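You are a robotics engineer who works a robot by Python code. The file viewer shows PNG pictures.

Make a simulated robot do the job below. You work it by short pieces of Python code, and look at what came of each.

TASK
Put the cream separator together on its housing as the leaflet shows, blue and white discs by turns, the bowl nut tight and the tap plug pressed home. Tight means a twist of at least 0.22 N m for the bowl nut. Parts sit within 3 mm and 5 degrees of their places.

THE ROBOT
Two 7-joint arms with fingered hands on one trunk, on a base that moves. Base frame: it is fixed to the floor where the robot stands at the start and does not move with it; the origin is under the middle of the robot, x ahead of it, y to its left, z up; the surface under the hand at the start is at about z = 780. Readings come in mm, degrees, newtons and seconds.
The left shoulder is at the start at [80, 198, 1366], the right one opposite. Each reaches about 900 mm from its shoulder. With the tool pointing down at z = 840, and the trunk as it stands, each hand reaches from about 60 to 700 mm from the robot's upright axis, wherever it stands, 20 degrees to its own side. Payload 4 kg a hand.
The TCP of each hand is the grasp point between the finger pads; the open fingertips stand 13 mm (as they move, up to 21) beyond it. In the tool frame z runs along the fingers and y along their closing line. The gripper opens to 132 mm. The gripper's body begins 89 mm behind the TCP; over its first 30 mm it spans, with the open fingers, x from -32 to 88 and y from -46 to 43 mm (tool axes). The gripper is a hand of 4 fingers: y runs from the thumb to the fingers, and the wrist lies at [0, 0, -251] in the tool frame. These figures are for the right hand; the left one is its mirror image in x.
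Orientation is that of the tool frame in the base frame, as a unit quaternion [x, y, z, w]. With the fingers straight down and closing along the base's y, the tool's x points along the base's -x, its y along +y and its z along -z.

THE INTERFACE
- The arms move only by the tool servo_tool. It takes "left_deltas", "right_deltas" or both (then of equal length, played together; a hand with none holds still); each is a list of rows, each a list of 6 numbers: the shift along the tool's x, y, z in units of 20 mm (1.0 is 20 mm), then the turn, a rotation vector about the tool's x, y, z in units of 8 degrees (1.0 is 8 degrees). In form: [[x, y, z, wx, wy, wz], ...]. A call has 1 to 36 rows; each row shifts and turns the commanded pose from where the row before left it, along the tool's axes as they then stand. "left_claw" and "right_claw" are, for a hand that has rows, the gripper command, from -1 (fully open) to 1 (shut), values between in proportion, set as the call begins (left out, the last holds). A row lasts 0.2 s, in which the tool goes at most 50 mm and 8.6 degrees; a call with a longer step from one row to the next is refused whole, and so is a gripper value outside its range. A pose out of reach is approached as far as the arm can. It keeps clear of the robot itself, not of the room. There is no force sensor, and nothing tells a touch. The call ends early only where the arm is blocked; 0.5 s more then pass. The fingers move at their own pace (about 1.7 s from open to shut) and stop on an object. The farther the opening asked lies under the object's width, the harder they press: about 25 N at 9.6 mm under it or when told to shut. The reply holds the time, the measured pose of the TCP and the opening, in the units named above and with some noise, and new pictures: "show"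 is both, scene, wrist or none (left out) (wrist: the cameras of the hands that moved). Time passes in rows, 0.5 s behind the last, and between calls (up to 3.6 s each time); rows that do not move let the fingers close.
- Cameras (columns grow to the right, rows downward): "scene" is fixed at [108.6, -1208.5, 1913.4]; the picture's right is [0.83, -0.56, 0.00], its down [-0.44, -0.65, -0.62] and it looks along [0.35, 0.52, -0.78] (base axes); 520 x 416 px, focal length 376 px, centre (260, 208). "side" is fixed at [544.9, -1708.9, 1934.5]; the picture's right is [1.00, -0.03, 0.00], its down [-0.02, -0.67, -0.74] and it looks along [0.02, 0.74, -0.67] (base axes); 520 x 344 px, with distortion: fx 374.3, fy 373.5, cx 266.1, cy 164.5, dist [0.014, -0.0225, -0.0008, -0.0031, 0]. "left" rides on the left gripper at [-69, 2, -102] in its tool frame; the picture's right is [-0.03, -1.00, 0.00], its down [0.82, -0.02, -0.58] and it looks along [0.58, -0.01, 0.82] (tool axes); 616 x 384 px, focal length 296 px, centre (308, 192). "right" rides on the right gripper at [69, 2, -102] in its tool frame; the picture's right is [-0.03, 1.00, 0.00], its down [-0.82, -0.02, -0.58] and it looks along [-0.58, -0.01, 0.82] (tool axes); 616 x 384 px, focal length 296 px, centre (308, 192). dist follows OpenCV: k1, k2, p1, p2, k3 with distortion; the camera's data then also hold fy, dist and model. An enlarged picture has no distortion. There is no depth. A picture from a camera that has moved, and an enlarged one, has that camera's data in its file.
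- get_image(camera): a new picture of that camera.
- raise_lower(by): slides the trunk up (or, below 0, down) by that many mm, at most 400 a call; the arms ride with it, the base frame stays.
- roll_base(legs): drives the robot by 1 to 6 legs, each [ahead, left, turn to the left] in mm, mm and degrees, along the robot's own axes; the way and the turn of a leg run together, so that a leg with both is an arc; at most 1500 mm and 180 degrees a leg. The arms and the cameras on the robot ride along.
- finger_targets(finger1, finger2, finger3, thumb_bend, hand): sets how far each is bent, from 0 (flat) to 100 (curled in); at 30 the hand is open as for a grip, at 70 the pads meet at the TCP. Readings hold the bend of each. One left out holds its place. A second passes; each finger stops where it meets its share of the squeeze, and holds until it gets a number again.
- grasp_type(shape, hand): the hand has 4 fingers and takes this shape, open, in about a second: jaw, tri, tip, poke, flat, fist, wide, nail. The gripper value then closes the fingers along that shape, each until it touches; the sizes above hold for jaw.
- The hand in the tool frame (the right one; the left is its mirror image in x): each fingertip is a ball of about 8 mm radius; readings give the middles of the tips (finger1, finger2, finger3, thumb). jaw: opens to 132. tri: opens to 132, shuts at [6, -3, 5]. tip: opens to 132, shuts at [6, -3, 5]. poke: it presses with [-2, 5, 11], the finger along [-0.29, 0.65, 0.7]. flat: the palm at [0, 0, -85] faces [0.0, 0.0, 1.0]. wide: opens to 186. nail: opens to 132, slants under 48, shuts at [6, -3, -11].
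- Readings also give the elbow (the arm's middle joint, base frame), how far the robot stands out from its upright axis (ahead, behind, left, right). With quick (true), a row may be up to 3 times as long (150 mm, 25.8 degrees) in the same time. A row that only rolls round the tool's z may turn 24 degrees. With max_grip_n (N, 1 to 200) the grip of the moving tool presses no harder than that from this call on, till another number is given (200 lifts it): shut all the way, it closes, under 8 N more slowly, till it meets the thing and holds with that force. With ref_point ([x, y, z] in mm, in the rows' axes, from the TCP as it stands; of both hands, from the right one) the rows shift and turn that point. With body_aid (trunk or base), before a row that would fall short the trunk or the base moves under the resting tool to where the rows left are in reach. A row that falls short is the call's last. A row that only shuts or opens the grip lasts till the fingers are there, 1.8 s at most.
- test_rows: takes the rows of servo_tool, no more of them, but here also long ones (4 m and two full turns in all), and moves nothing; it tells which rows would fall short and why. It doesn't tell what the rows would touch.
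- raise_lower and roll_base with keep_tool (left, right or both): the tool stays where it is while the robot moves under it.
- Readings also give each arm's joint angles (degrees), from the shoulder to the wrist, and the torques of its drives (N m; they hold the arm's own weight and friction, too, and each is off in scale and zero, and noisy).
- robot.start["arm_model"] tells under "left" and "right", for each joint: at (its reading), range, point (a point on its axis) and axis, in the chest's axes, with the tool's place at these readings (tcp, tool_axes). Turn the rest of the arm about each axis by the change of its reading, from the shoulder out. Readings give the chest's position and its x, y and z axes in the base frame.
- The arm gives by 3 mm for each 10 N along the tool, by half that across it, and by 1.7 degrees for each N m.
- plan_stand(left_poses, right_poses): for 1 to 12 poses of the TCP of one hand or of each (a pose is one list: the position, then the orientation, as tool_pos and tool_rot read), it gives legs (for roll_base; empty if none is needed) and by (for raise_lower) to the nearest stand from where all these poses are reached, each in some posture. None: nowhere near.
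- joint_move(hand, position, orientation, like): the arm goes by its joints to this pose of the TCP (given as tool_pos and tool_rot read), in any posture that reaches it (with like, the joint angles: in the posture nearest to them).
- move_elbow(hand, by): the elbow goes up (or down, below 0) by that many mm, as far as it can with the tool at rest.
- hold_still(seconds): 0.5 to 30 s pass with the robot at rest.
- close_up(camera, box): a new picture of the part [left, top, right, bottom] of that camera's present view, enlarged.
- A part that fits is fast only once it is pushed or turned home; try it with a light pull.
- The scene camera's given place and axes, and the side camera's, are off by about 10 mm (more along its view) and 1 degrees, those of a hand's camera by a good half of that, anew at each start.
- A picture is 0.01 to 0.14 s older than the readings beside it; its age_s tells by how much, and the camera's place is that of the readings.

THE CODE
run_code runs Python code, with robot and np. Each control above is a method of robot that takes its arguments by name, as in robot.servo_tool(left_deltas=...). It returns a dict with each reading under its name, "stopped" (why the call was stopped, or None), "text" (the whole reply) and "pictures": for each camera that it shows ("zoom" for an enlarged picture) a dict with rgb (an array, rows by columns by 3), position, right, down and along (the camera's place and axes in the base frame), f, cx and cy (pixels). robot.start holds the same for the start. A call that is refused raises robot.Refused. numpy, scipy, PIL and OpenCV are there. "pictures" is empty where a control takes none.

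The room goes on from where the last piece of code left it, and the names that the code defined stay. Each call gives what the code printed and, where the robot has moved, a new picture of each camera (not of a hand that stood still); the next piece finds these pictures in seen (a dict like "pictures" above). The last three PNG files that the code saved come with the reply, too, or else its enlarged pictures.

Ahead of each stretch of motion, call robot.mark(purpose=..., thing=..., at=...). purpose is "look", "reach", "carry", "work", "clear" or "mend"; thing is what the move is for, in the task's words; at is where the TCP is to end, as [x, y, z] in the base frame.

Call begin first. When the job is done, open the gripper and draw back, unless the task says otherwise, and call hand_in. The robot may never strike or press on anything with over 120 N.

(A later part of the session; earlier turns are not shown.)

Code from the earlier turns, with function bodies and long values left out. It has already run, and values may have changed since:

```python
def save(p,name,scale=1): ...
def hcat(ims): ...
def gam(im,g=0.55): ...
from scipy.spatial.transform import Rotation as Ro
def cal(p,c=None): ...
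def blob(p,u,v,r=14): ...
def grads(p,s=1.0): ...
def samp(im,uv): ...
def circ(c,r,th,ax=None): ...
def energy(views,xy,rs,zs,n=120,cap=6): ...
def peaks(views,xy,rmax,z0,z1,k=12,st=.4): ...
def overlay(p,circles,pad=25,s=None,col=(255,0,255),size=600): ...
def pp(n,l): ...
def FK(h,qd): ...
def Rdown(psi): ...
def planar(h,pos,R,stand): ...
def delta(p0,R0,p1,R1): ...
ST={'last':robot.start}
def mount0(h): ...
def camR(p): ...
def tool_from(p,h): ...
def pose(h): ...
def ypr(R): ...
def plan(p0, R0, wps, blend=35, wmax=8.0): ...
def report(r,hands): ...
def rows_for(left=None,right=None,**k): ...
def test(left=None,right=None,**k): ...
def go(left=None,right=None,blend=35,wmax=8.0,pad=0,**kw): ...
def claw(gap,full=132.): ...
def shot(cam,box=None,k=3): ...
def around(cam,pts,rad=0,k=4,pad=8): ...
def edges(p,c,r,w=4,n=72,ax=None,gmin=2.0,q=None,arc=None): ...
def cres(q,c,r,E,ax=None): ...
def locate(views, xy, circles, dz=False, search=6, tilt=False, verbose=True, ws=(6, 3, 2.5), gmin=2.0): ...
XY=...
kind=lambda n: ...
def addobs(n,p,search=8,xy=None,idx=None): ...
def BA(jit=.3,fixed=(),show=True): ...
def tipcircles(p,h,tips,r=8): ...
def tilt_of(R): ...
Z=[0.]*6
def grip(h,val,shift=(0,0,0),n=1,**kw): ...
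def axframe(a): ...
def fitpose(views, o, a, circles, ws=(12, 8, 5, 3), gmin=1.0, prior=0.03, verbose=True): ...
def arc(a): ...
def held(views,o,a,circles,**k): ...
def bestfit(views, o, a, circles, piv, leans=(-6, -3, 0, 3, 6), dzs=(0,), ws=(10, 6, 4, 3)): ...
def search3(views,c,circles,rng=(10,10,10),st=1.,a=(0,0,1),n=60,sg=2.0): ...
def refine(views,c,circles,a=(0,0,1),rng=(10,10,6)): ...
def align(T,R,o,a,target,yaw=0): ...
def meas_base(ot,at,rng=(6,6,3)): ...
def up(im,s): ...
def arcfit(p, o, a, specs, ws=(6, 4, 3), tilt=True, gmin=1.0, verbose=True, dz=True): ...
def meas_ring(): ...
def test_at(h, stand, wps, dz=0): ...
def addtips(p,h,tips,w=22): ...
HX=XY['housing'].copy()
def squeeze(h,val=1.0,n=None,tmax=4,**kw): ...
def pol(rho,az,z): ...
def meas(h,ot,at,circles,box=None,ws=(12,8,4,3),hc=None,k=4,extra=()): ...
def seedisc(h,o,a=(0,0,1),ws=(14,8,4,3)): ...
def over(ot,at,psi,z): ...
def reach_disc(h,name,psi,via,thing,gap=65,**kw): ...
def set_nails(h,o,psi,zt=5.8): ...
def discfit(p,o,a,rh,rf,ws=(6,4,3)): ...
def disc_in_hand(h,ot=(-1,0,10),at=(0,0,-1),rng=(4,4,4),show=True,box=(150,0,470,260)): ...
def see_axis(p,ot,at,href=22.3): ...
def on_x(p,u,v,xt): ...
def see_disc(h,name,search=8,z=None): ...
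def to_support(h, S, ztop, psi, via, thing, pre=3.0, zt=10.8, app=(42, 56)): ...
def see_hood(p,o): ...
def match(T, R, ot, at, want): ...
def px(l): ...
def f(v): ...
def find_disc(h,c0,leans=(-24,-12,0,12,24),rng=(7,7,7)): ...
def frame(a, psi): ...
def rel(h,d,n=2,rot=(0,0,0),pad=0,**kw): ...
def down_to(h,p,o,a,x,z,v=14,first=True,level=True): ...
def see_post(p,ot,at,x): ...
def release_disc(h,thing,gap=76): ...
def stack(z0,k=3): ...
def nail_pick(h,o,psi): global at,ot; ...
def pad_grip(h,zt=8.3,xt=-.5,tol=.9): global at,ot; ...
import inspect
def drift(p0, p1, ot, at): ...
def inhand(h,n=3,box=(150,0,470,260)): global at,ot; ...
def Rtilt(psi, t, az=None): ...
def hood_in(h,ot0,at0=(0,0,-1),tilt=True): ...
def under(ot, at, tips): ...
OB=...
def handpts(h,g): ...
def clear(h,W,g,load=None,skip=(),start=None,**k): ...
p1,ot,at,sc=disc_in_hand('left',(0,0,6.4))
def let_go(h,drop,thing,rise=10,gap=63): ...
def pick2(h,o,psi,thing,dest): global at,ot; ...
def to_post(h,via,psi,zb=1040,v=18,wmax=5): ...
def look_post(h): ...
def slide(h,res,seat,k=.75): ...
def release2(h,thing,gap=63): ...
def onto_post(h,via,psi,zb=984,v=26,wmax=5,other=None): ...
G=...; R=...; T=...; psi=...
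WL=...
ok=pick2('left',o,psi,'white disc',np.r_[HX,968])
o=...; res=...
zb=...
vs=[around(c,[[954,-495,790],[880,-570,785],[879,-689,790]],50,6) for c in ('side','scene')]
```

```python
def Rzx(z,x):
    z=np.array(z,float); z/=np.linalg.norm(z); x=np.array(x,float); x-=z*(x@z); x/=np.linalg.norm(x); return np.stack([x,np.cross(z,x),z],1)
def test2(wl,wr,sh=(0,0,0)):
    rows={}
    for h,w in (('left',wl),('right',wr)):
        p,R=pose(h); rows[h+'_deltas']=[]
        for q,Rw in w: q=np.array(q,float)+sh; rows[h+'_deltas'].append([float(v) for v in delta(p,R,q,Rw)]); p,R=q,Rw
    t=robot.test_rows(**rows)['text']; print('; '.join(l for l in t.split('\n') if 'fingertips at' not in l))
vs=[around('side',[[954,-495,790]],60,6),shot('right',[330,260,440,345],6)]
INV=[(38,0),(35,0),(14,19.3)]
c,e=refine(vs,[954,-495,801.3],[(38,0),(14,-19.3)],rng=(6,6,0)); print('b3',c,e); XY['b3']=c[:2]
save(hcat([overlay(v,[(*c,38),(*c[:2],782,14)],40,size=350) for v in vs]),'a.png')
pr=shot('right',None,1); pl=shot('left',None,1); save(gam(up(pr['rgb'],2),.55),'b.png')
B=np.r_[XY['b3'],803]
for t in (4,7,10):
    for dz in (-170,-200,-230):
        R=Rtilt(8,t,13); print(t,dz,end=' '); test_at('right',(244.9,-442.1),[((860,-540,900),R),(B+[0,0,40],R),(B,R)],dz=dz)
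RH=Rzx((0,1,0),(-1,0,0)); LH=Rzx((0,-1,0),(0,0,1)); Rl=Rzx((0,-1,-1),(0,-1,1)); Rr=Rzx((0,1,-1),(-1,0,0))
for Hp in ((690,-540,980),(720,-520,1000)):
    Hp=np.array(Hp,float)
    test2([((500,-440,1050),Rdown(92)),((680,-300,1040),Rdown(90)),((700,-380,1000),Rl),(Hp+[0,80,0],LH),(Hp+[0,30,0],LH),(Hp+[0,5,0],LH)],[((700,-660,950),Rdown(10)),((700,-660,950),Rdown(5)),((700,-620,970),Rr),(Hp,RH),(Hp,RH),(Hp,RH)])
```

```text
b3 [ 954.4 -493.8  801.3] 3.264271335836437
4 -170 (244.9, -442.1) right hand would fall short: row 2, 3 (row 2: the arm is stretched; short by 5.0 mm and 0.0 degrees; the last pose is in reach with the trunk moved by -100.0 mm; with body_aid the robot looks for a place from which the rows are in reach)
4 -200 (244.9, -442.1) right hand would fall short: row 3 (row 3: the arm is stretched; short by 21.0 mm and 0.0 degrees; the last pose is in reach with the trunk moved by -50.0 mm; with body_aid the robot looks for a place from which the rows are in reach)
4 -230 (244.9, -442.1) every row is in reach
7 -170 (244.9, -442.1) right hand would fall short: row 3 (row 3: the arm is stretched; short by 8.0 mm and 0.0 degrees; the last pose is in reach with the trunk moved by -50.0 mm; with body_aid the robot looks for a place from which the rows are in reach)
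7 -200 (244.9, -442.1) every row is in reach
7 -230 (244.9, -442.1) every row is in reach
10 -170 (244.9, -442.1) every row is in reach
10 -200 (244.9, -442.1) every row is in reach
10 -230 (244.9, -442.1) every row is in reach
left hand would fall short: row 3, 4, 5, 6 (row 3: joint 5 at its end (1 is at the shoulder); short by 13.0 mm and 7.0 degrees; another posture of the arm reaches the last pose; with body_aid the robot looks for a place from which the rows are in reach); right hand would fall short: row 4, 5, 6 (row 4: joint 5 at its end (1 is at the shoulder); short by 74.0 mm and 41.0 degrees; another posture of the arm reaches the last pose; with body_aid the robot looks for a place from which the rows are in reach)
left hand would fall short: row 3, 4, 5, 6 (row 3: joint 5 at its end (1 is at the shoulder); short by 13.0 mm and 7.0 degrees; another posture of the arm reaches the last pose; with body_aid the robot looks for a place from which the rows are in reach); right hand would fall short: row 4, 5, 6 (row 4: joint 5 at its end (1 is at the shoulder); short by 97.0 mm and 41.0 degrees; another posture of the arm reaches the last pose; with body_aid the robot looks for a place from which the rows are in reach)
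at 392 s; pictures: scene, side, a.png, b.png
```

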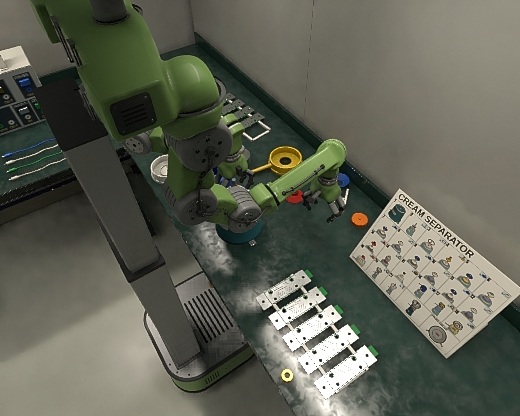

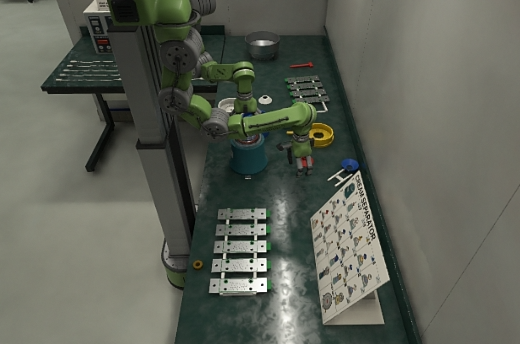

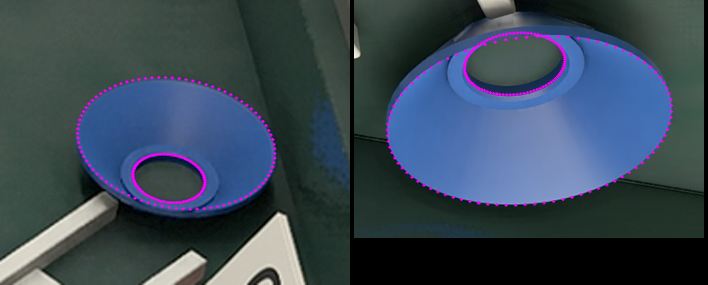

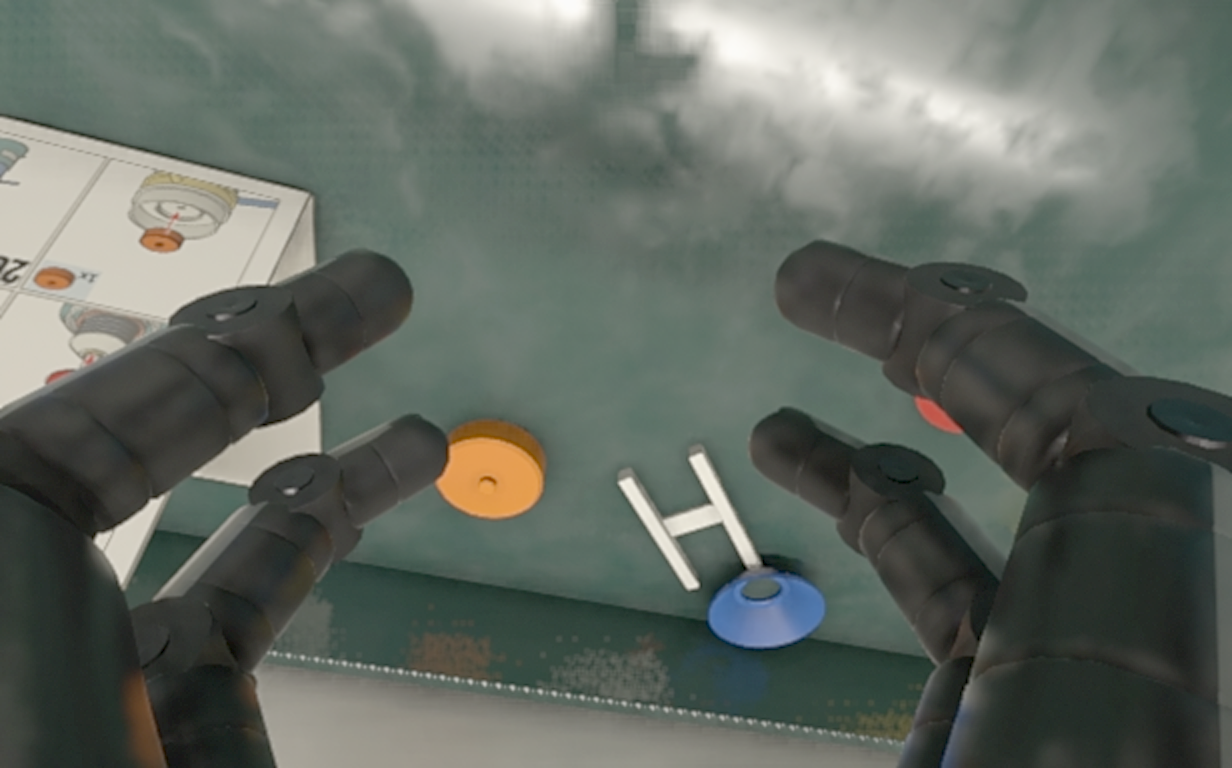

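```python
AM=robot.start['arm_model']
for h in AM:
    print(h,{k:v for k,v in AM[h].items() if k!='joints'} if isinstance(AM[h],dict) else AM[h])
    if isinstance(AM[h],dict) and 'joints' in AM[h]:
        for j in AM[h]['joints']: print('  ',j)
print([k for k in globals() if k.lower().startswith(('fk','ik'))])
save(np.zeros((8,8,3),np.uint8),'z.png')
```

```text
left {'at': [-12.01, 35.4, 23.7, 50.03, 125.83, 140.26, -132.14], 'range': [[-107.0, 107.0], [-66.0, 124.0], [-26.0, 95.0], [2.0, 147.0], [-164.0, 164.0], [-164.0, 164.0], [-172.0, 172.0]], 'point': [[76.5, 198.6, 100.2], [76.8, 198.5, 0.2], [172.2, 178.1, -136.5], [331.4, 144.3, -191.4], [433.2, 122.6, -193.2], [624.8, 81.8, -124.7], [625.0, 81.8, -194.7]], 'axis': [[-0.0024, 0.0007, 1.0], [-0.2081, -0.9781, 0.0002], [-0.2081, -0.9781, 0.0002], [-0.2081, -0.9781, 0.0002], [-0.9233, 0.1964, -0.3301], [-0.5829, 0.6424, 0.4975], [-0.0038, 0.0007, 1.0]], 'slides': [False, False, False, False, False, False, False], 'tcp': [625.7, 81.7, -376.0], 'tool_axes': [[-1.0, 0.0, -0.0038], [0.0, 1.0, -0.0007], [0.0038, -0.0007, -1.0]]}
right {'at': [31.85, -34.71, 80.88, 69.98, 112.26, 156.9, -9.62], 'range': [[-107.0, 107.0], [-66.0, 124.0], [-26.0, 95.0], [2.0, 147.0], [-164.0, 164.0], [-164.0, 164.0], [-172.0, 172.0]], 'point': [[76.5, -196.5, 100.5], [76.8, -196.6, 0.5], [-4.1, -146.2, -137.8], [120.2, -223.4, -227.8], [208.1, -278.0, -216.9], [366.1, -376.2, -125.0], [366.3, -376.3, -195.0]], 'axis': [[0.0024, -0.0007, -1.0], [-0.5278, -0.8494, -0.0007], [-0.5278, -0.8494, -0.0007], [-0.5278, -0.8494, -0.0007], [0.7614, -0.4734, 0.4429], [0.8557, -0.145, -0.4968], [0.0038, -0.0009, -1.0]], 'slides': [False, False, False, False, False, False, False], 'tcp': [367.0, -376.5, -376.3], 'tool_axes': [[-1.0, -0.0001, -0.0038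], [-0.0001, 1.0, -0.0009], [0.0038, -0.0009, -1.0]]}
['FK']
at 392 s; pictures: z.png
```

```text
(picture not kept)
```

```python
def fk(h,q,upto=7):
    M=AM[h]; R=np.eye(3); t=np.zeros(3); pts=[]
    for j in range(upto):
        a=np.array(M['axis'][j]); a=a/np.linalg.norm(a); c=np.array(M['point'][j]); pts.append(R@c+t)
        Q=Ro.from_rotvec(a*np.radians(q[j]-M['at'][j])).as_matrix(); t=R@(c-Q@c)+t; R=R@Q
    return R@np.array(M['tcp'])+t,R@np.array(M['tool_axes']).T,np.array(pts),R
def ang(u,v,a):
    u=u-a*(u@a); v=v-a*(v@a); return np.degrees(np.arctan2(a@np.cross(u,v),u@v))
def wrap(x): return (x+180)%360-180
def ik(h,T,R,chest,Ss=np.arange(20,150,4.),sg=1):
    w=np.array(T,float)-251*R[:,2]-chest-[76.6,198.5 if h=='left' else -196.5,0]; az=np.degrees(np.arctan2(w[1],w[0])); rho=np.hypot(*w[:2]); best=None; rg=np.array(AM[h]['range'])
    for S in Ss:
        a3=np.radians(S-6.6); ex=rho-307.3*np.sin(a3); ez=w[2]+307.3*np.cos(a3); d=np.hypot(ex,ez); c=(d*d-168**2-171.7**2)/(2*168*171.7)
        if abs(c)>=1: continue
        g=np.arccos(c); j2=np.degrees(np.arctan2(ex,-ez)-np.arctan2(171.7*np.sin(g),168+171.7*np.cos(g))); j3=np.degrees(g)-12.3
        q=np.array([az if h=='left' else -az,j2,j3,S-j2-j3,0,0,0]); 
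        if (q[:4]<rg[:4,0]).any() or (q[:4]>rg[:4,1]).any(): continue
        f=fk(h,q,4)[3]@np.array(AM[h]['axis'][4]); f/=np.linalg.norm(f); cb=(-f@R[:,2]-.25)/.75
        if abs(cb)>=1: continue
        q[5]=sg*np.degrees(np.arccos(cb)); q[4]=ang(fk(h,q)[1][:,2],R[:,2],f); q[6]=ang(fk(h,q)[1][:,0],R[:,0],-R[:,2])
        m=min((q[:6]-rg[:6,0]).min(),(rg[:6,1]-q[:6]).min())
        if best is None or m>best[0]: best=(m,q,chest[2]+ez)
    return best
CH=np.array([246.,-446.,1433.])
for h in ('left','right'):
    T,R=pose(h); b=ik(h,T,R,CH); print(b, fk(h,b[1])[0]+CH-T)
import itertools,time
t0=time.time(); out=[]
for cz in (1330,1420):
  for x,y,z in itertools.product((640,720,800),(-560,-460,-360),(980,1060,1140)):
    for az,el in itertools.product((0,30,60,90,120),(25,40,55,70)):
        d=np.array([np.cos(np.radians(az))*np.cos(np.radians(el)),np.sin(np.radians(az))*np.cos(np.radians(el)),np.sin(np.radians(el))]); H=np.array([x,y,z],float)
        wr=H-251*d
        if wr[2]<850: continue
        c=CH*[1,1,0]+[0,0,cz]; bl=ik('left',H,Rzx(-d,(1,0,0.1)),c,np.arange(30,140,10.))
        if bl is None or bl[0]<5: continue
        br=ik('right',H,Rzx(d,(1,0,-1)),c,np.arange(30,140,10.))
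        if br is None or br[0]<5: continue
        out.append((round(min(bl[0],br[0])),cz,x,y,z,az,el,bl[1][:6].round().tolist(),br[1][:6].round().tolist(),round(br[2]),wr.round().tolist()))
out.sort(key=lambda t:-t[0]); print(len(out),time.time()-t0)
for t in [t for t in out if t[7][4]>0][:22]: print(t)
save(np.zeros((8,8,3),np.uint8),'z.png')
```

```text
(np.float64(17.372434500477084), array([-47.59, -41.73,  55.48,  98.25, 120.94, 146.63,  -9.13]), np.float64(1153.3596657590278)) [ 0.38  0.02 -0.45]
(np.float64(15.403442062148969), array([  2.57, -27.58,  74.95,  48.64, 148.6 , 100.91, -41.94]), np.float64(1197.3695097666482)) [54.5  -2.69  5.69]
69 0.4651002883911133
(17, 1330, 800, -560, 1140, 90, 70, [-25.0, 32.0, 69.0, 19.0, 143.0, 142.0], [0.0, 34.0, 7.0, 19.0, -43.0, 73.0], 1087, [800.0, -646.0, 904.0])
(17, 1420, 640, -560, 1140, 120, 70, [-41.0, -19.0, 78.0, 71.0, 130.0, 144.0], [-1.0, 12.0, 17.0, 21.0, -39.0, 50.0], 1127, [683.0, -634.0, 904.0])
(14, 1420, 720, -560, 1140, 60, 70, [-28.0, 13.0, 81.0, 16.0, 147.0, 141.0], [-1.0, 10.0, 21.0, 20.0, -40.0, 73.0], 1127, [677.0, -634.0, 904.0])
(12, 1330, 640, -560, 1060, 120, 55, [-37.0, -33.0, 78.0, 85.0, 152.0, 120.0], [6.0, 10.0, 20.0, 30.0, -54.0, 53.0], 1038, [712.0, -685.0, 854.0])
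(12, 1420, 640, -560, 1140, 120, 55, [-37.0, -31.0, 73.0, 88.0, 152.0, 120.0], [6.0, 16.0, 6.0, 38.0, -54.0, 53.0], 1118, [712.0, -685.0, 934.0])
(8, 1330, 640, -460, 1060, 90, 55, [-12.0, -29.0, 76.0, 82.0, 151.0, 156.0], [-7.0, -14.0, 43.0, 31.0, -61.0, 82.0], 1038, [640.0, -604.0, 854.0])
(8, 1330, 800, -560, 1140, 90, 55, [-19.0, 28.0, 48.0, 54.0, 156.0, 147.0], [7.0, 25.0, 14.0, 30.0, -61.0, 83.0], 1072, [800.0, -704.0, 934.0])
(8, 1420, 640, -460, 1140, 90, 55, [-12.0, -27.0, 71.0, 85.0, 151.0, 156.0], [-7.0, -10.0, 35.0, 35.0, -61.0, 82.0], 1118, [640.0, -604.0, 934.0])
(8, 1420, 640, -460, 1140, 120, 70, [-27.0, -37.0, 87.0, 80.0, 131.0, 148.0], [-17.0, 21.0, 5.0, 24.0, -41.0, 57.0], 1127, [683.0, -534.0, 904.0])
(7, 1330, 720, -560, 1060, 90, 55, [-23.0, 6.0, 49.0, 75.0, 157.0, 144.0], [9.0, 15.0, 13.0, 32.0, -60.0, 72.0], 1038, [720.0, -704.0, 854.0])
(7, 1330, 720, -560, 1140, 90, 55, [-23.0, 1.0, 81.0, 47.0, 157.0, 144.0], [9.0, 3.0, 20.0, 57.0, -63.0, 92.0], 1022, [720.0, -704.0, 934.0])
(7, 1330, 800, -560, 1060, 60, 55, [-19.0, 41.0, 34.0, 35.0, 157.0, 148.0], [6.0, 18.0, 9.0, 33.0, -60.0, 93.0], 1038, [728.0, -685.0, 854.0])
(7, 1330, 800, -560, 1140, 60, 55, [-19.0, 46.0, 52.0, 12.0, 157.0, 148.0], [6.0, 5.0, 18.0, 57.0, -71.0, 117.0], 1022, [728.0, -685.0, 934.0])
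(7, 1420, 640, -560, 1060, 30, 55, [-29.0, 9.0, 67.0, 24.0, 145.0, 157.0], [-3.0, -20.0, 36.0, 24.0, -41.0, 86.0], 1111, [515.0, -632.0, 854.0])
(7, 1420, 640, -460, 1060, 60, 55, [-13.0, -20.0, 74.0, 56.0, 149.0, 157.0], [-13.0, -5.0, 27.0, 18.0, -50.0, 81.0], 1111, [568.0, -585.0, 854.0])
(7, 1420, 720, -560, 1140, 90, 55, [-23.0, 7.0, 44.0, 79.0, 157.0, 144.0], [9.0, 19.0, 22.0, 9.0, -62.0, 63.0], 1158, [720.0, -704.0, 934.0])
(7, 1420, 800, -560, 1140, 60, 55, [-19.0, 41.0, 30.0, 39.0, 157.0, 148.0], [6.0, 21.0, 18.0, 10.0, -58.0, 83.0], 1158, [728.0, -685.0, 934.0])
(6, 1330, 640, -460, 1060, 120, 55, [-20.0, -46.0, 81.0, 95.0, 158.0, 126.0], [-8.0, 11.0, 19.0, 30.0, -58.0, 63.0], 1038, [712.0, -585.0, 854.0])
(6, 1330, 640, -360, 1060, 120, 55, [3.0, -50.0, 81.0, 99.0, 158.0, 140.0], [-22.0, 24.0, 18.0, 8.0, -62.0, 63.0], 1078, [712.0, -485.0, 854.0])
(6, 1330, 800, -360, 1140, 90, 55, [4.0, 12.0, 85.0, 23.0, 151.0, 158.0], [-16.0, 35.0, 17.0, 8.0, -61.0, 88.0], 1118, [800.0, -504.0, 934.0])
(6, 1420, 640, -460, 1140, 120, 55, [-20.0, -44.0, 76.0, 98.0, 158.0, 126.0], [-8.0, 18.0, 4.0, 38.0, -58.0, 63.0], 1118, [712.0, -585.0, 934.0])
(6, 1420, 640, -360, 1140, 120, 55, [3.0, -47.0, 76.0, 101.0, 158.0, 140.0], [-22.0, 29.0, 6.0, 15.0, -62.0, 63.0], 1158, [712.0, -485.0, 934.0])
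at 392 s; pictures: z.png
```

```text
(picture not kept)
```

```python
src=inspect.getsource(ik).replace("cb=(-f@R[:,2]-.25)/.75","cb=((-1 if h=='left' else 1)*f@R[:,2]-.25)/.75"); exec(src)
T,R=pose('right'); b=ik('right',T,R,CH); print(b, fk('right',b[1])[0]+CH-T)
out=[]
for cz in (1270,1320,1370,1420):
  for x,y,z in itertools.product((620,680,740,800),(-640,-580,-520,-460),(1060,1100,1140)):
    for az,el in [(0,90)]+list(itertools.product((0,45,90,135),(60,75))):
        d=np.array([np.cos(np.radians(az))*np.cos(np.radians(el)),np.sin(np.radians(az))*np.cos(np.radians(el)),np.sin(np.radians(el))]); H=np.array([x,y,z],float)
        wr=H-251*d
        if wr[2]<865 or np.hypot(*(wr[:2]-HX))<180 or wr[1]<-720: continue
        c=CH*[1,1,0]+[0,0,cz]; bl=ik('left',H,Rzx(-d,(1,0,0.1)),c,np.arange(30,150,5.))
        if bl is None or bl[0]<5: continue
        br=ik('right',H,Rzx(d,(1,0,-1)),c,np.arange(20,140,5.))
        if br is None or br[0]<5: continue
        out.append((round(min(bl[0],br[0])),cz,x,y,z,az,el,bl[1][:6].round().astype(int).tolist(),br[1][:6].round().astype(int).tolist(),round(br[2]),wr.round().tolist()))
out.sort(key=lambda t:-t[0]); print(len(out))
for t in out[:12]: print(t)
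print()
for t in [t for t in out if t[6]==90][:8]: print(t)
print()
for t in [t for t in out if t[1]==1420][:8]: print(t)
save(np.zeros((8,8,3),np.uint8),'z.png')
```

```text
(np.float64(32.084800237026656), array([  2.57, -17.8 ,  51.87,  69.93, 131.92, 131.34, -24.63]), np.float64(1154.572643679441)) [ 0.53 -0.29 -0.08]
92
(17, 1320, 800, -640, 1140, 45, 75, [-34, 74, 17, 19, 136, 147], [6, 13, 20, 37, -55, 124], 1035, [754.0, -686.0, 898.0])
(15, 1270, 740, -580, 1100, 90, 60, [-26, 15, 77, 39, 149, 148], [9, 6, 21, 53, -77, 129], 970, [740.0, -706.0, 883.0])
(15, 1320, 740, -580, 1100, 90, 60, [-26, 13, 62, 55, 149, 148], [9, 16, 9, 46, -90, 145], 1020, [740.0, -706.0, 883.0])
(15, 1320, 740, -580, 1140, 90, 60, [-26, 14, 74, 42, 149, 148], [9, 13, 7, 60, -77, 129], 1010, [740.0, -706.0, 923.0])
(15, 1420, 620, -520, 1140, 90, 60, [-26, -27, 76, 81, 149, 148], [1, 1, -2, 66, -91, 146], 1084, [620.0, -646.0, 923.0])
(14, 1320, 680, -580, 1100, 90, 60, [-30, -5, 81, 54, 150, 145], [10, 2, 10, 63, -84, 138], 996, [680.0, -706.0, 883.0])
(14, 1370, 620, -520, 1100, 90, 60, [-26, -28, 81, 78, 149, 148], [1, -9, 17, 56, -91, 146], 1044, [620.0, -646.0, 883.0])
(14, 1370, 680, -580, 1140, 90, 60, [-30, -5, 78, 57, 150, 145], [10, -3, 25, 48, -91, 147], 1060, [680.0, -706.0, 923.0])
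(14, 1370, 800, -580, 1140, 45, 75, [-29, 52, 41, 17, 134, 150], [-2, 28, 5, 22, -72, 150], 1102, [754.0, -626.0, 898.0])
(14, 1420, 620, -580, 1100, 45, 60, [-32, -5, 80, 34, 150, 150], [7, -14, 9, 60, -72, 131], 1087, [531.0, -669.0, 883.0])
(13, 1270, 800, -640, 1140, 90, 75, [-34, 59, 46, 15, 136, 144], [7, 20, 22, 33, -66, 135], 1011, [800.0, -705.0, 898.0])
(13, 1270, 800, -580, 1100, 90, 60, [-23, 34, 50, 46, 147, 151], [8, 28, 2, 45, -82, 136], 996, [800.0, -706.0, 883.0])

(10, 1270, 800, -640, 1140, 0, 90, [-39, 79, 19, 18, 115, 154], [0, 21, 16, 38, -49, 132], 1002, [800.0, -640.0, 889.0])
(10, 1370, 680, -640, 1140, 0, 90, [-48, 29, 72, 13, 115, 154], [0, 6, 9, 50, -65, 153], 1050, [680.0, -640.0, 889.0])
(7, 1320, 740, -640, 1140, 0, 90, [-43, 51, 55, 9, 115, 154], [0, 10, 20, 40, -55, 142], 1027, [740.0, -640.0, 889.0])
(6, 1370, 620, -640, 1140, 0, 90, [-53, 18, 89, 8, 115, 154], [0, -12, 25, 53, -65, 153], 1050, [620.0, -640.0, 889.0])

(15, 1420, 620, -520, 1140, 90, 60, [-26, -27, 76, 81, 149, 148], [1, 1, -2, 66, -91, 146], 1084, [620.0, -646.0, 923.0])
(14, 1420, 620, -580, 1100, 45, 60, [-32, -5, 80, 34, 150, 150], [7, -14, 9, 60, -72, 131], 1087, [531.0, -669.0, 883.0])
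(13, 1420, 620, -640, 1140, 45, 75, [-45, 9, 79, 27, 133, 151], [10, -1, -7, 68, -70, 143], 1081, [574.0, -686.0, 898.0])
(13, 1420, 680, -460, 1140, 90, 60, [-14, -23, 82, 66, 150, 150], [-9, 10, 8, 42, -90, 145], 1106, [680.0, -586.0, 923.0])
(13, 1420, 740, -580, 1100, 45, 60, [-26, 31, 46, 28, 151, 148], [5, 12, 5, 33, -76, 138], 1106, [651.0, -669.0, 883.0])
(13, 1420, 740, -580, 1140, 45, 60, [-26, 32, 57, 16, 151, 148], [5, -2, 22, 41, -65, 122], 1106, [651.0, -669.0, 923.0])
(13, 1420, 800, -580, 1140, 45, 60, [-23, 57, 15, 33, 148, 151], [4, 18, 9, 28, -69, 129], 1127, [711.0, -669.0, 923.0])
(12, 1420, 680, -520, 1100, 45, 60, [-22, 3, 82, 21, 147, 152], [-7, -2, 5, 52, -61, 124], 1087, [591.0, -609.0, 883.0])
at 392 s; pictures: z.png
```

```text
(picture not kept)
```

```python
src=src.replace("q[6]=ang(fk(h,q)[1][:,0],R[:,0],-R[:,2])","q[6]=ang(fk(h,q)[1][:,0],R[:,0],(-1 if h=='left' else 1)*R[:,2])"); exec(src)
def dirv(az,el): return np.array([np.cos(np.radians(az))*np.cos(np.radians(el)),np.sin(np.radians(az))*np.cos(np.radians(el)),np.sin(np.radians(el))])
c=CH*[1,1,0]+[0,0,1425]; out=[]
for x,y,z in itertools.product((640,670,700,730,760),(-600,-570,-540,-510),(1090,1115,1140)):
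    for az,el in itertools.product((45,60,75,90),(55,60,65)):
        d=dirv(az,el); H=np.array([x,y,z],float); wr=H-251*d
        if wr[2]<880 or np.hypot(*(wr[:2]-HX))<200 or wr[1]<-700: continue
        bl=ik('left',H,Rzx(-d,(1,0,0.1)),c,np.arange(60,150,4.))
        if bl is None or bl[0]<10: continue
        br=ik('right',H,Rzx(d,(1,0,-1)),c,np.arange(20,110,4.))
        if br is None or br[0]<10: continue
        out.append((round(min(bl[0],br[0])),x,y,z,az,el,bl[1][:6].round().astype(int).tolist(),br[1][:6].round().astype(int).tolist(),wr.round().tolist()))
out.sort(key=lambda t:-t[0])
for t in out[:10]: print(t)
def turn(R,z):
    v=np.cross(R[:,2],z); n=np.linalg.norm(v); return Ro.from_rotvec(v/n*np.arctan2(n,R[:,2]@z)).as_matrix()@R if n>1e-9 else R
def sweep(T0,R0,keys,n=5):
    # keys: (wrist point, tool direction, spin); the wrist and the direction are eased between them
    from scipy.interpolate import PchipInterpolator as PI
    Wp=np.array([T0-251*R0[:,2]]+[k[0] for k in keys],float); D=np.array([R0[:,2]]+[k[1] for k in keys]); sp=np.array([0]+[k[2] for k in keys],float)
    s=np.r_[0,np.cumsum([max(np.degrees(np.arccos(np.clip(a@b,-1,1))),np.linalg.norm(u-v)/6) for a,b,u,v in zip(D[:-1],D[1:],Wp[:-1],Wp[1:])])]
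    fW,fD,fS=PI(s,Wp),PI(s,D),PI(s,sp); R=R0; out=[]; last=0
    for t in np.linspace(0,s[-1],int(s[-1]/n)+2)[1:]:
        z=fD(t); z/=np.linalg.norm(z); R=turn(R,z)@Ro.from_euler('z',float(fS(t))-last,degrees=True).as_matrix(); last=float(fS(t)); out.append((fW(t)+251*z,R))
    return out
HP=np.array([690.,-560,1125]); DV=dirv(62,60)
T0=np.array([850.,-540,1045]); R0=Rtilt(8,7,13)
keys=[((720,-580,1180),dirv(-15,-45),0),((690,-600,1110),dirv(-18,-8),0),((660,-630,1020),dirv(0,25),0),(HP-251*DV,DV,0)]
P=sweep(T0,R0,keys,6)
for T,R in P[::3]+P[-1:]:
    b=ik('right',T,R,c); print(T.round(),None if b is None else (round(b[0]),b[1].round().astype(int).tolist()))
save(np.zeros((8,8,3),np.uint8),'z.png')
```

```text
(17, 700, -600, 1115, 45, 65, [-32, 20, 62, 26, 147, 147], [6, 3, 11, 38, -77, 143], [625.0, -675.0, 888.0])
(16, 670, -600, 1140, 60, 65, [-33, 6, 75, 36, 148, 147], [10, -2, 10, 52, -79, 140], [617.0, -692.0, 913.0])
(16, 670, -570, 1115, 45, 65, [-30, 6, 79, 22, 146, 148], [1, -7, 20, 39, -72, 140], [595.0, -645.0, 888.0])
(16, 700, -600, 1140, 45, 65, [-32, 22, 69, 18, 147, 147], [6, -1, 8, 52, -66, 129], [625.0, -675.0, 913.0])
(16, 700, -540, 1115, 60, 65, [-25, 2, 77, 33, 148, 147], [-2, 14, -3, 42, -82, 147], [647.0, -632.0, 888.0])
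(16, 730, -600, 1140, 45, 65, [-30, 31, 56, 21, 146, 148], [6, 3, 17, 36, -70, 135], [655.0, -675.0, 913.0])
(16, 730, -540, 1140, 60, 65, [-24, 12, 74, 26, 147, 148], [-2, 12, 6, 38, -76, 140], [677.0, -632.0, 913.0])
(15, 640, -600, 1115, 60, 65, [-35, -3, 75, 44, 149, 145], [11, 3, -7, 60, -86, 148], [587.0, -692.0, 888.0])
(15, 640, -570, 1115, 60, 65, [-32, -8, 80, 44, 147, 148], [4, 2, -5, 59, -81, 143], [587.0, -662.0, 888.0])
(15, 670, -600, 1115, 45, 65, [-33, 12, 73, 23, 149, 145], [7, -6, 20, 39, -77, 143], [595.0, -675.0, 888.0])
[ 857. -555. 1030.] (34, [-11, 18, 27, 71, 130, 130, 45])
[ 875. -596. 1005.] (26, [-10, 4, 30, 78, 138, 100, 60])
[ 893. -629. 1003.] (25, [-9, 1, 22, 86, 139, 77, 72])
[ 918. -657. 1033.] (32, [-8, -17, 51, 62, 132, 47, 95])
[ 927. -676. 1074.] (52, [-7, -10, 30, 76, 112, 33, 118])
[ 919. -668. 1104.] (52, [-5, -14, 34, 68, 55, 23, 179])
[ 893. -635. 1125.] (51, [-3, -15, 33, 61, -2, 38, -134])
[ 857. -613. 1130.] (50, [0, -15, 34, 52, -24, 61, -128])
[ 801. -590. 1136.] (43, [2, -6, 17, 57, -42, 85, -132])
[ 720. -566. 1132.] (41, [4, -3, 15, 47, -68, 122, -149])
[ 690. -560. 1125.] (24, [5, -3, 20, 39, -83, 140, -163])
at 392 s; pictures: z.png
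```

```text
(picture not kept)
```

```python
HP=np.array([690.,-590,1125]); DV=dirv(50,63)
keys=[((720,-580,1180),dirv(-15,-45),-20),((690,-600,1110),dirv(-18,-8),-75),((655,-635,1020),dirv(0,25),-120),(HP-251*DV,DV,-140)]
P=sweep(T0,R0,keys,7); RHo=P[-1][1]; print(len(P),RHo.round(2))
for T,R in P[::3]+P[-1:]:
    b=ik('right',T,R,c); print(T.round(),None if b is None else (round(b[0]),b[1].round().astype(int).tolist()))
for s_ in (1,-1):
    LHo=Rzx(-DV,s_*RHo[:,1]); b=ik('left',HP+12*DV,LHo,c); print(s_,b[0],b[1].round(),LHo[:,0].round(2))
LHo=Rzx(-DV,RHo[:,1]); LHo=LHo if abs(ik('left',HP+12*DV,LHo,c)[1][6])<90 else Rzx(-DV,-RHo[:,1]); print(ypr(LHo))
yl=ypr(LHo)[0]; PARK=(np.array([840.,-100,1100]),Rdown(yl+20))
wr=[(T0,R0)]*2+P+[P[-1]]*4; wl=[((500,-440,1050),Rdown(92)),((700,-300,1080),Rdown(100))]+[PARK]*len(P)+[((790,-380,1170),Rdown(yl)),(HP+90*DV,LHo),(HP+45*DV,LHo),(HP+12*DV,LHo)]
print(len(wr)); test2(wl,wr)
save(np.zeros((8,8,3),np.uint8),'z.png')
```

```text
24 [[-0.84  0.46  0.29]
 [-0.36 -0.87  0.35]
 [ 0.41  0.19  0.89]]
[ 858. -558. 1028.] (33, [-11, 17, 26, 72, 131, 128, 45])
[ 879. -604. 1003.] (26, [-10, 5, 23, 84, 138, 96, 51])
[ 904. -641. 1011.] (26, [-8, 8, 3, 97, 138, 70, 46])
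[ 927. -669. 1059.] (43, [-7, -14, 40, 69, 121, 38, 45])
[ 921. -674. 1097.] (50, [-5, -9, 24, 77, 80, 23, 62])
[ 891. -640. 1124.] (49, [-2, -17, 36, 60, -2, 37, 110])
[ 842. -620. 1130.] (52, [1, -14, 29, 57, -27, 64, 103])
[ 761. -600. 1134.] (42, [4, -6, 16, 54, -49, 100, 85])
[ 690. -590. 1125.] (28, [7, -3, 16, 44, -74, 136, 61])
1 12.36131455487299 [-29.  14.  76.  18. 152. 144.   8.] [ 0.46 -0.87  0.19]
-1 12.36131455487299 [ -29.   14.   76.   18.  152.  144. -172.] [-0.46  0.87 -0.19]
(np.float64(118.06947156097254), np.float64(-16.96691636846409), np.float64(-20.35140050430108))
30
every row is in reach
at 392 s; pictures: scene, side, z.png
```

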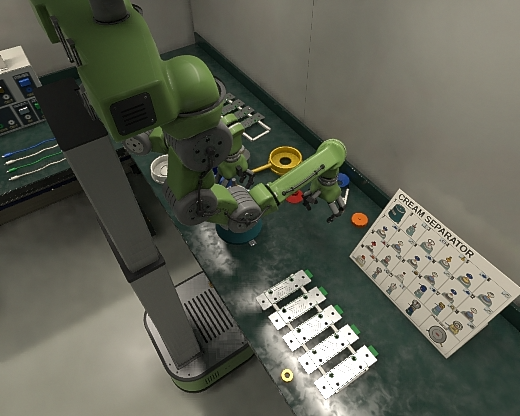

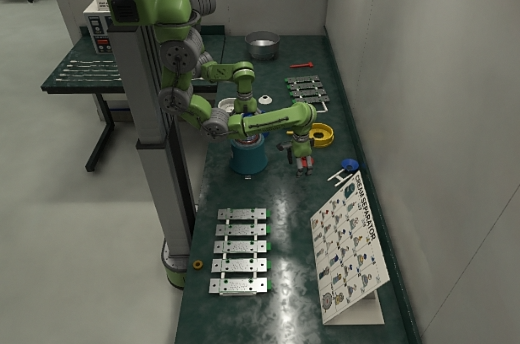

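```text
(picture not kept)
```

```python
RB=Rtilt(6,5.5,10); B=np.r_[XY['b3'],803.]
T,R=pose('left'); WL=[(T+[0,4,66],R,24,12),((610,-360,1060),Rdown(100),36,70),(PARK[0],PARK[1],42)]
WR=[((860,-560,1030),Rdown(10),26,60),(B+[-3,0,40+225],RB,22)]
clear('left',WL,57)
if test(left=WL,right=WR+[(B+[-3,0,225],RB,10)]):
    robot.mark(purpose='mend',thing='upside-down blue disc',at=[float(v) for v in B])
    r=go(left=WL,right=WR,left_claw=claw(57.3),right_claw=claw(57.3)); print(r['left_elbow'],r['right_elbow'])
    T,R=pose('right'); r=robot.raise_lower(by=round(845-T[2])); report(r,['right','left']); print(r['left_elbow'],r['right_fingertips'])
    p=shot('right',[150,0,450,260],4); T,R=p['tool']
    INV=[(38,0,'all'),(14,-18.3,'all'),(19,-18.3,'all')]
    c_,e=refine([p],[*XY['b3'],801.3],[(38,0),(14,-18.3)],rng=(6,6,4)); print(c_,e,R.T@(c_-T))
    save(hcat([overlay(p,[(*c_,38),(*(c_-[0,0,18.3]),14)],40,size=600),gam(p['rgb'],.6)[::2,::2]]),'a.png')
```

```text
clearance {'stack': (22, 0), 'post': (14, 1), 'tube': (19, 0)}
18 rows: every row is in reach
left t 396.9 pos [ 840.07 -103.83 1100.29] yaw/tx/ty [137.66, -0.1, -0.36] read [840.5, -104.6, 1099.4] gap 56.5 q [16, 21, 60, 30, 124, 143, -24] cz 1428.1
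right t 396.9 pos [ 951.04 -494.43 1065.25] yaw/tx/ty [6.1, 5.36, 0.71] read [951.5, -494.4, 1067.7] gap 58.0 q [-14, 57, 10, 32, 141, 115, 59] cz 1428.1
[549.8, -182.2, 1277.1] [624.7, -565.1, 1306.1]
right t 400.4 pos [ 950.92 -493.85  846.52] yaw/tx/ty [6.03, 5.34, 0.68] read [950.1, -493.7, 847.7] gap 58.0 q [-14, 58, 9, 33, 141, 115, 59] cz 1207.1
left t 400.4 pos [ 840.7  -101.63  880.66] yaw/tx/ty [137.67, -0.03, -0.25] read [840.6, -102.9, 880.3] gap 56.5 q [16, 21, 60, 30, 124, 143, -24] cz 1207.1
[545.8, -183.5, 1059.0] [[18.3, 36.2, -4.0], [-17.8, 36.3, -4.0], [-17.0, -35.9, -3.9], [18.9, -36.2, -3.3]]
[ 953.8 -494.8  801.7] 1.7624822256999677 [ 1.45 -1.34 44.88]
at 400 s; pictures: scene, right, left, side, a.png
```

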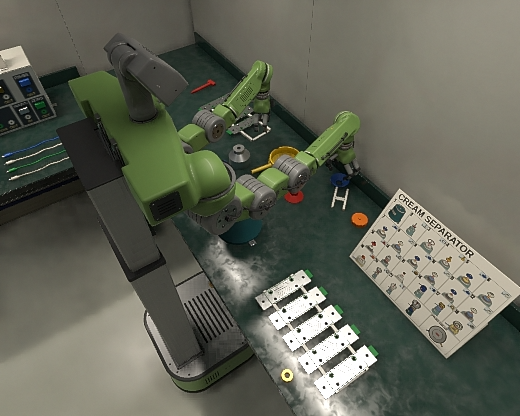

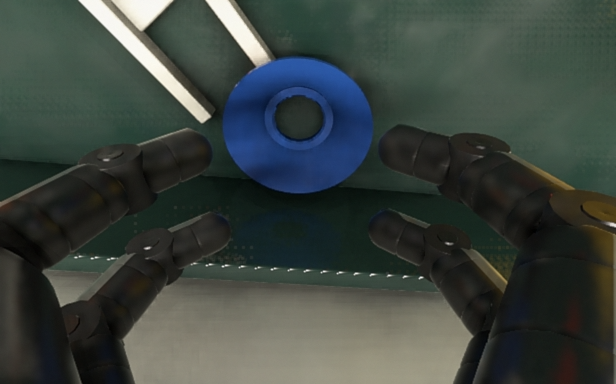

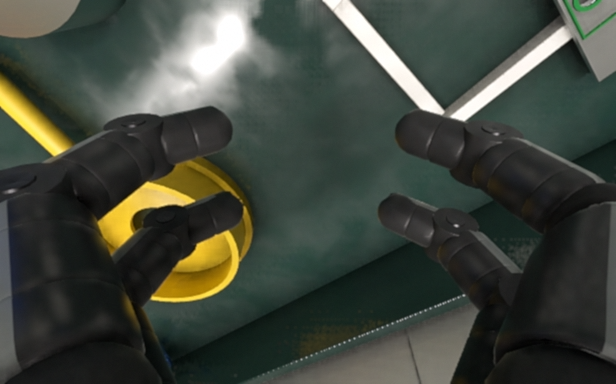

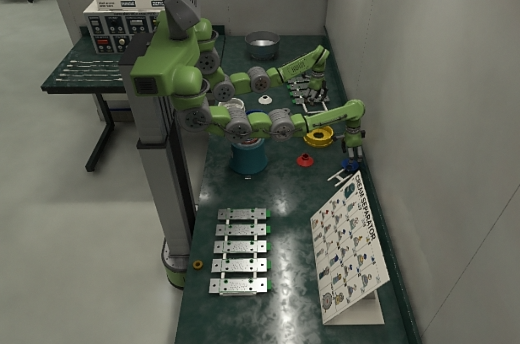

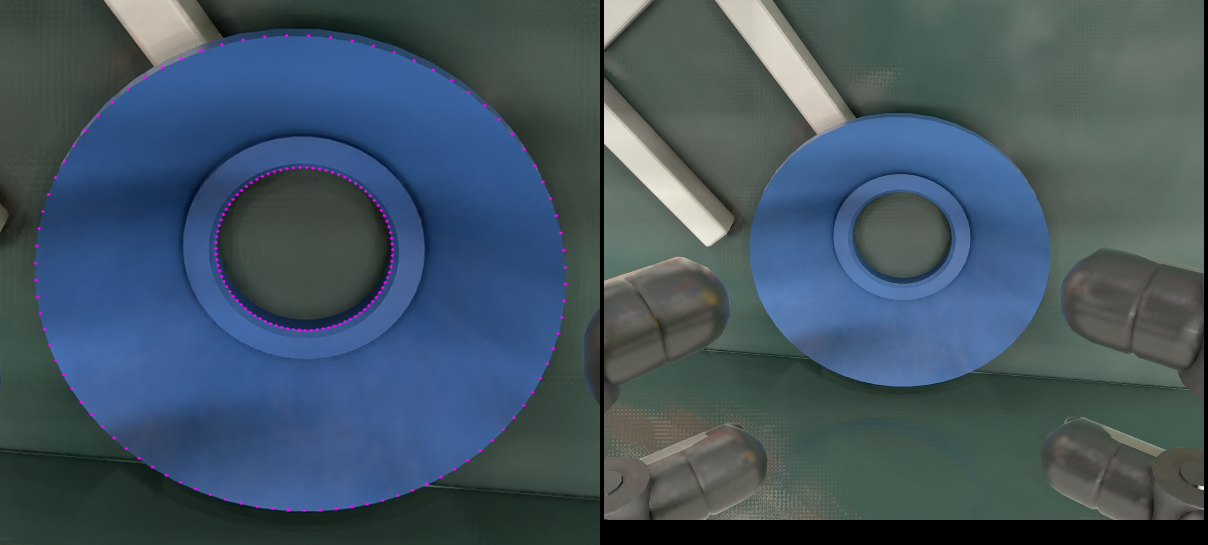

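```python
T,R=p['tool']; best=None
for hh in (17,17.5,18,18.5,19):
    o_,a_=arcfit(p,c_,[0,0,1],[(38,0,'all'),(19,-hh,'all')],ws=(6,4,3),tilt=False,gmin=.7,verbose=False); print(hh,o_,ST['n'],round(ST['med'],2))
    if best is None or ST['med']<best[0]: best=(ST['med'],hh,o_)
_,hh,o_=best; INV=[(38,0,'all'),(19,-hh,'all')]
def inv_in(h,ot0,at0=(0,0,-1),rng=(4,4,4),box=(130,0,470,300)):
    # the upside-down disc in the tool frame: middle of its rim's plane, and the way its hollow faces
    p=shot(h,list(box),4); T,R=p['tool']; best=None
    for dx,dy in ((0,0),(.09,0),(-.09,0),(0,.09),(0,-.09)):
        a=R@(np.array(at0,float)+[dx,dy,0]); a/=np.linalg.norm(a)
        c,e=search3([p],T+R@np.array(ot0,float),[(38,0),(19,-hh)],rng,1.,a)
        try: o,a=arcfit(p,c,a,INV,ws=(8,5,3,3),gmin=.6,verbose=False)
        except Exception: continue
        sc=ST['n']/(1+ST['med'])
        if best is None or sc>best[0]: best=(sc,o,a,ST['geo'])
    sc,o,a,ST['geo']=best; ot=R.T@(o-T); at=R.T@a; print('  in tool',ot,'lean',np.degrees(np.arcsin(at[:2])),'score',round(sc)); return p,ot,at,sc
cen=np.r_[o_[:2]+[-1.5,0],o_[2]+1.2]; G=cen-RB@[0,0,1.3]; print(G)
r=go(right=[(G+[0,0,14],RB,10,0),(G,RB,4)],right_claw=claw(60.8)); print(r['right_fingertips'])
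p,ot,at,sc=inv_in('right',(0,0,3.5)); save(hcat([overlay(p,ST['geo'],60,size=600),gam(p['rgb'],.6)[::2,::2]]),'a.png')
```

```text
17 [ 953.55 -494.84  802.02] 175 0.55
17.5 [ 953.75 -494.83  801.98] 178 0.22
18 [ 953.85 -494.83  801.96] 178 0.41
18.5 [ 953.89 -494.82  802.07] 171 0.49
19 [ 953.8  -494.83  801.97] 121 0.25
[ 952.13 -494.85  804.48]
right t 402.1 pos [ 951.94 -494.6   804.27] yaw/tx/ty [5.97, 5.41, 1.1] read [952.2, -494.1, 804.1] gap 59.6 q [-14, 61, 2, 30, 147, 105, 64] cz 1207.1
[[18.3, 37.7, -2.4], [-17.9, 37.8, -2.0], [-17.7, -37.4, -1.5], [18.2, -38.1, -2.3]]
  in tool [-1.51 -0.15  2.54] lean [-5.55  0.49] score 131
at 402 s; pictures: scene, right, side, a.png
```

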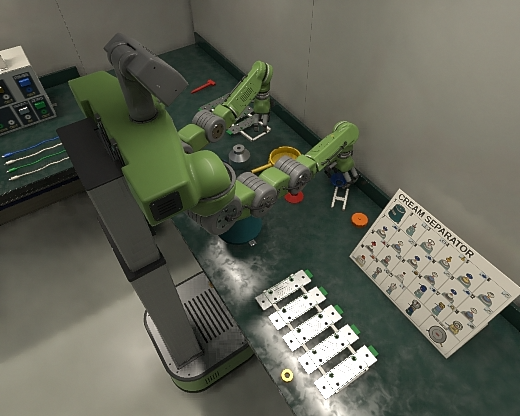

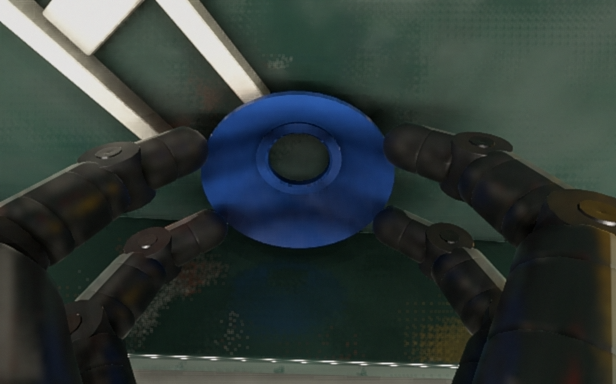

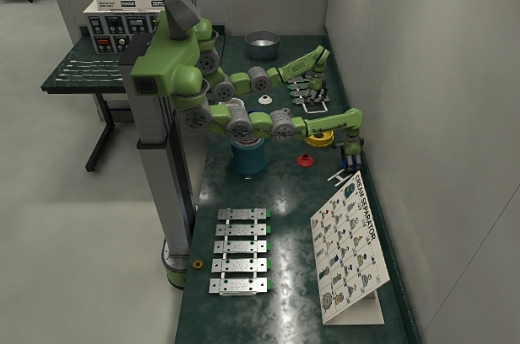

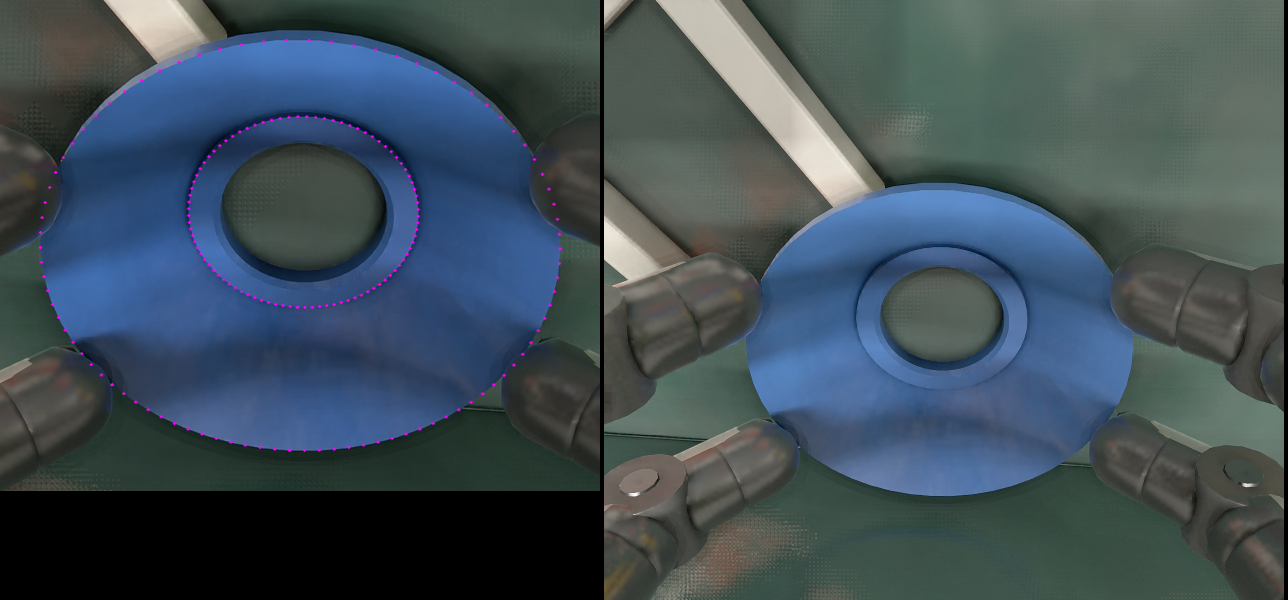

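```python
r=robot.servo_tool(right_deltas=[Z,Z,Z],right_claw=claw(50),max_grip_n=6); report(r,['right']); print(r['right_fingertips'])
p0,ot,at,sc=inv_in('right',ot,at)
r=rel('right',(1,0,-9),3); report(r,['right']); print(r['right_fingertips'])
p,ot,at,sc=inv_in('right',ot,at); print(under(ot,at,r['right_fingertips']))
save(hcat([gam(k['rgb'],.6)[::2,::2] for k in (p0,p)]),'a.png')
T,R=pose('right'); save(hcat([gam(up(around(c_,[T+[0,0,-25],T+[0,0,30]],55,6)['rgb'],2.5),.6) for c_ in ('side','scene')]),'b.png')
```

```text
right t 403.0 pos [ 951.88 -494.41  804.96] yaw/tx/ty [5.84, 5.49, 1.07] read [952.2, -494.0, 805.6] gap 57.8 q [-14, 61, 2, 30, 147, 105, 64] cz 1207.1
[[18.6, 36.3, -4.4], [-18.3, 35.8, -3.1], [-18.3, -37.5, -3.8], [19.7, -36.4, -4.7]]
  in tool [-0.13 -0.44  2.74] lean [-3.    0.29] score 130
right t 403.9 pos [ 950.88 -493.99  812.19] yaw/tx/ty [6.0, 5.44, 1.02] read [949.9, -493.5, 814.3] gap 58.0 q [-14, 59, 4, 32, 145, 108, 62] cz 1207.0
[[17.7, 36.0, -2.7], [-18.3, 35.8, -3.1], [-18.0, -36.3, -3.2], [18.7, -35.0, -4.0]]
  in tool [-0.07 -0.57  3.01] lean [-2.54  0.06] score 128
[(2.8, -5.0), (2.6, -6.9), (1.9, -7.0), (1.4, -6.1)]
at 404 s; pictures: scene, right, side, a.png, b.png
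```

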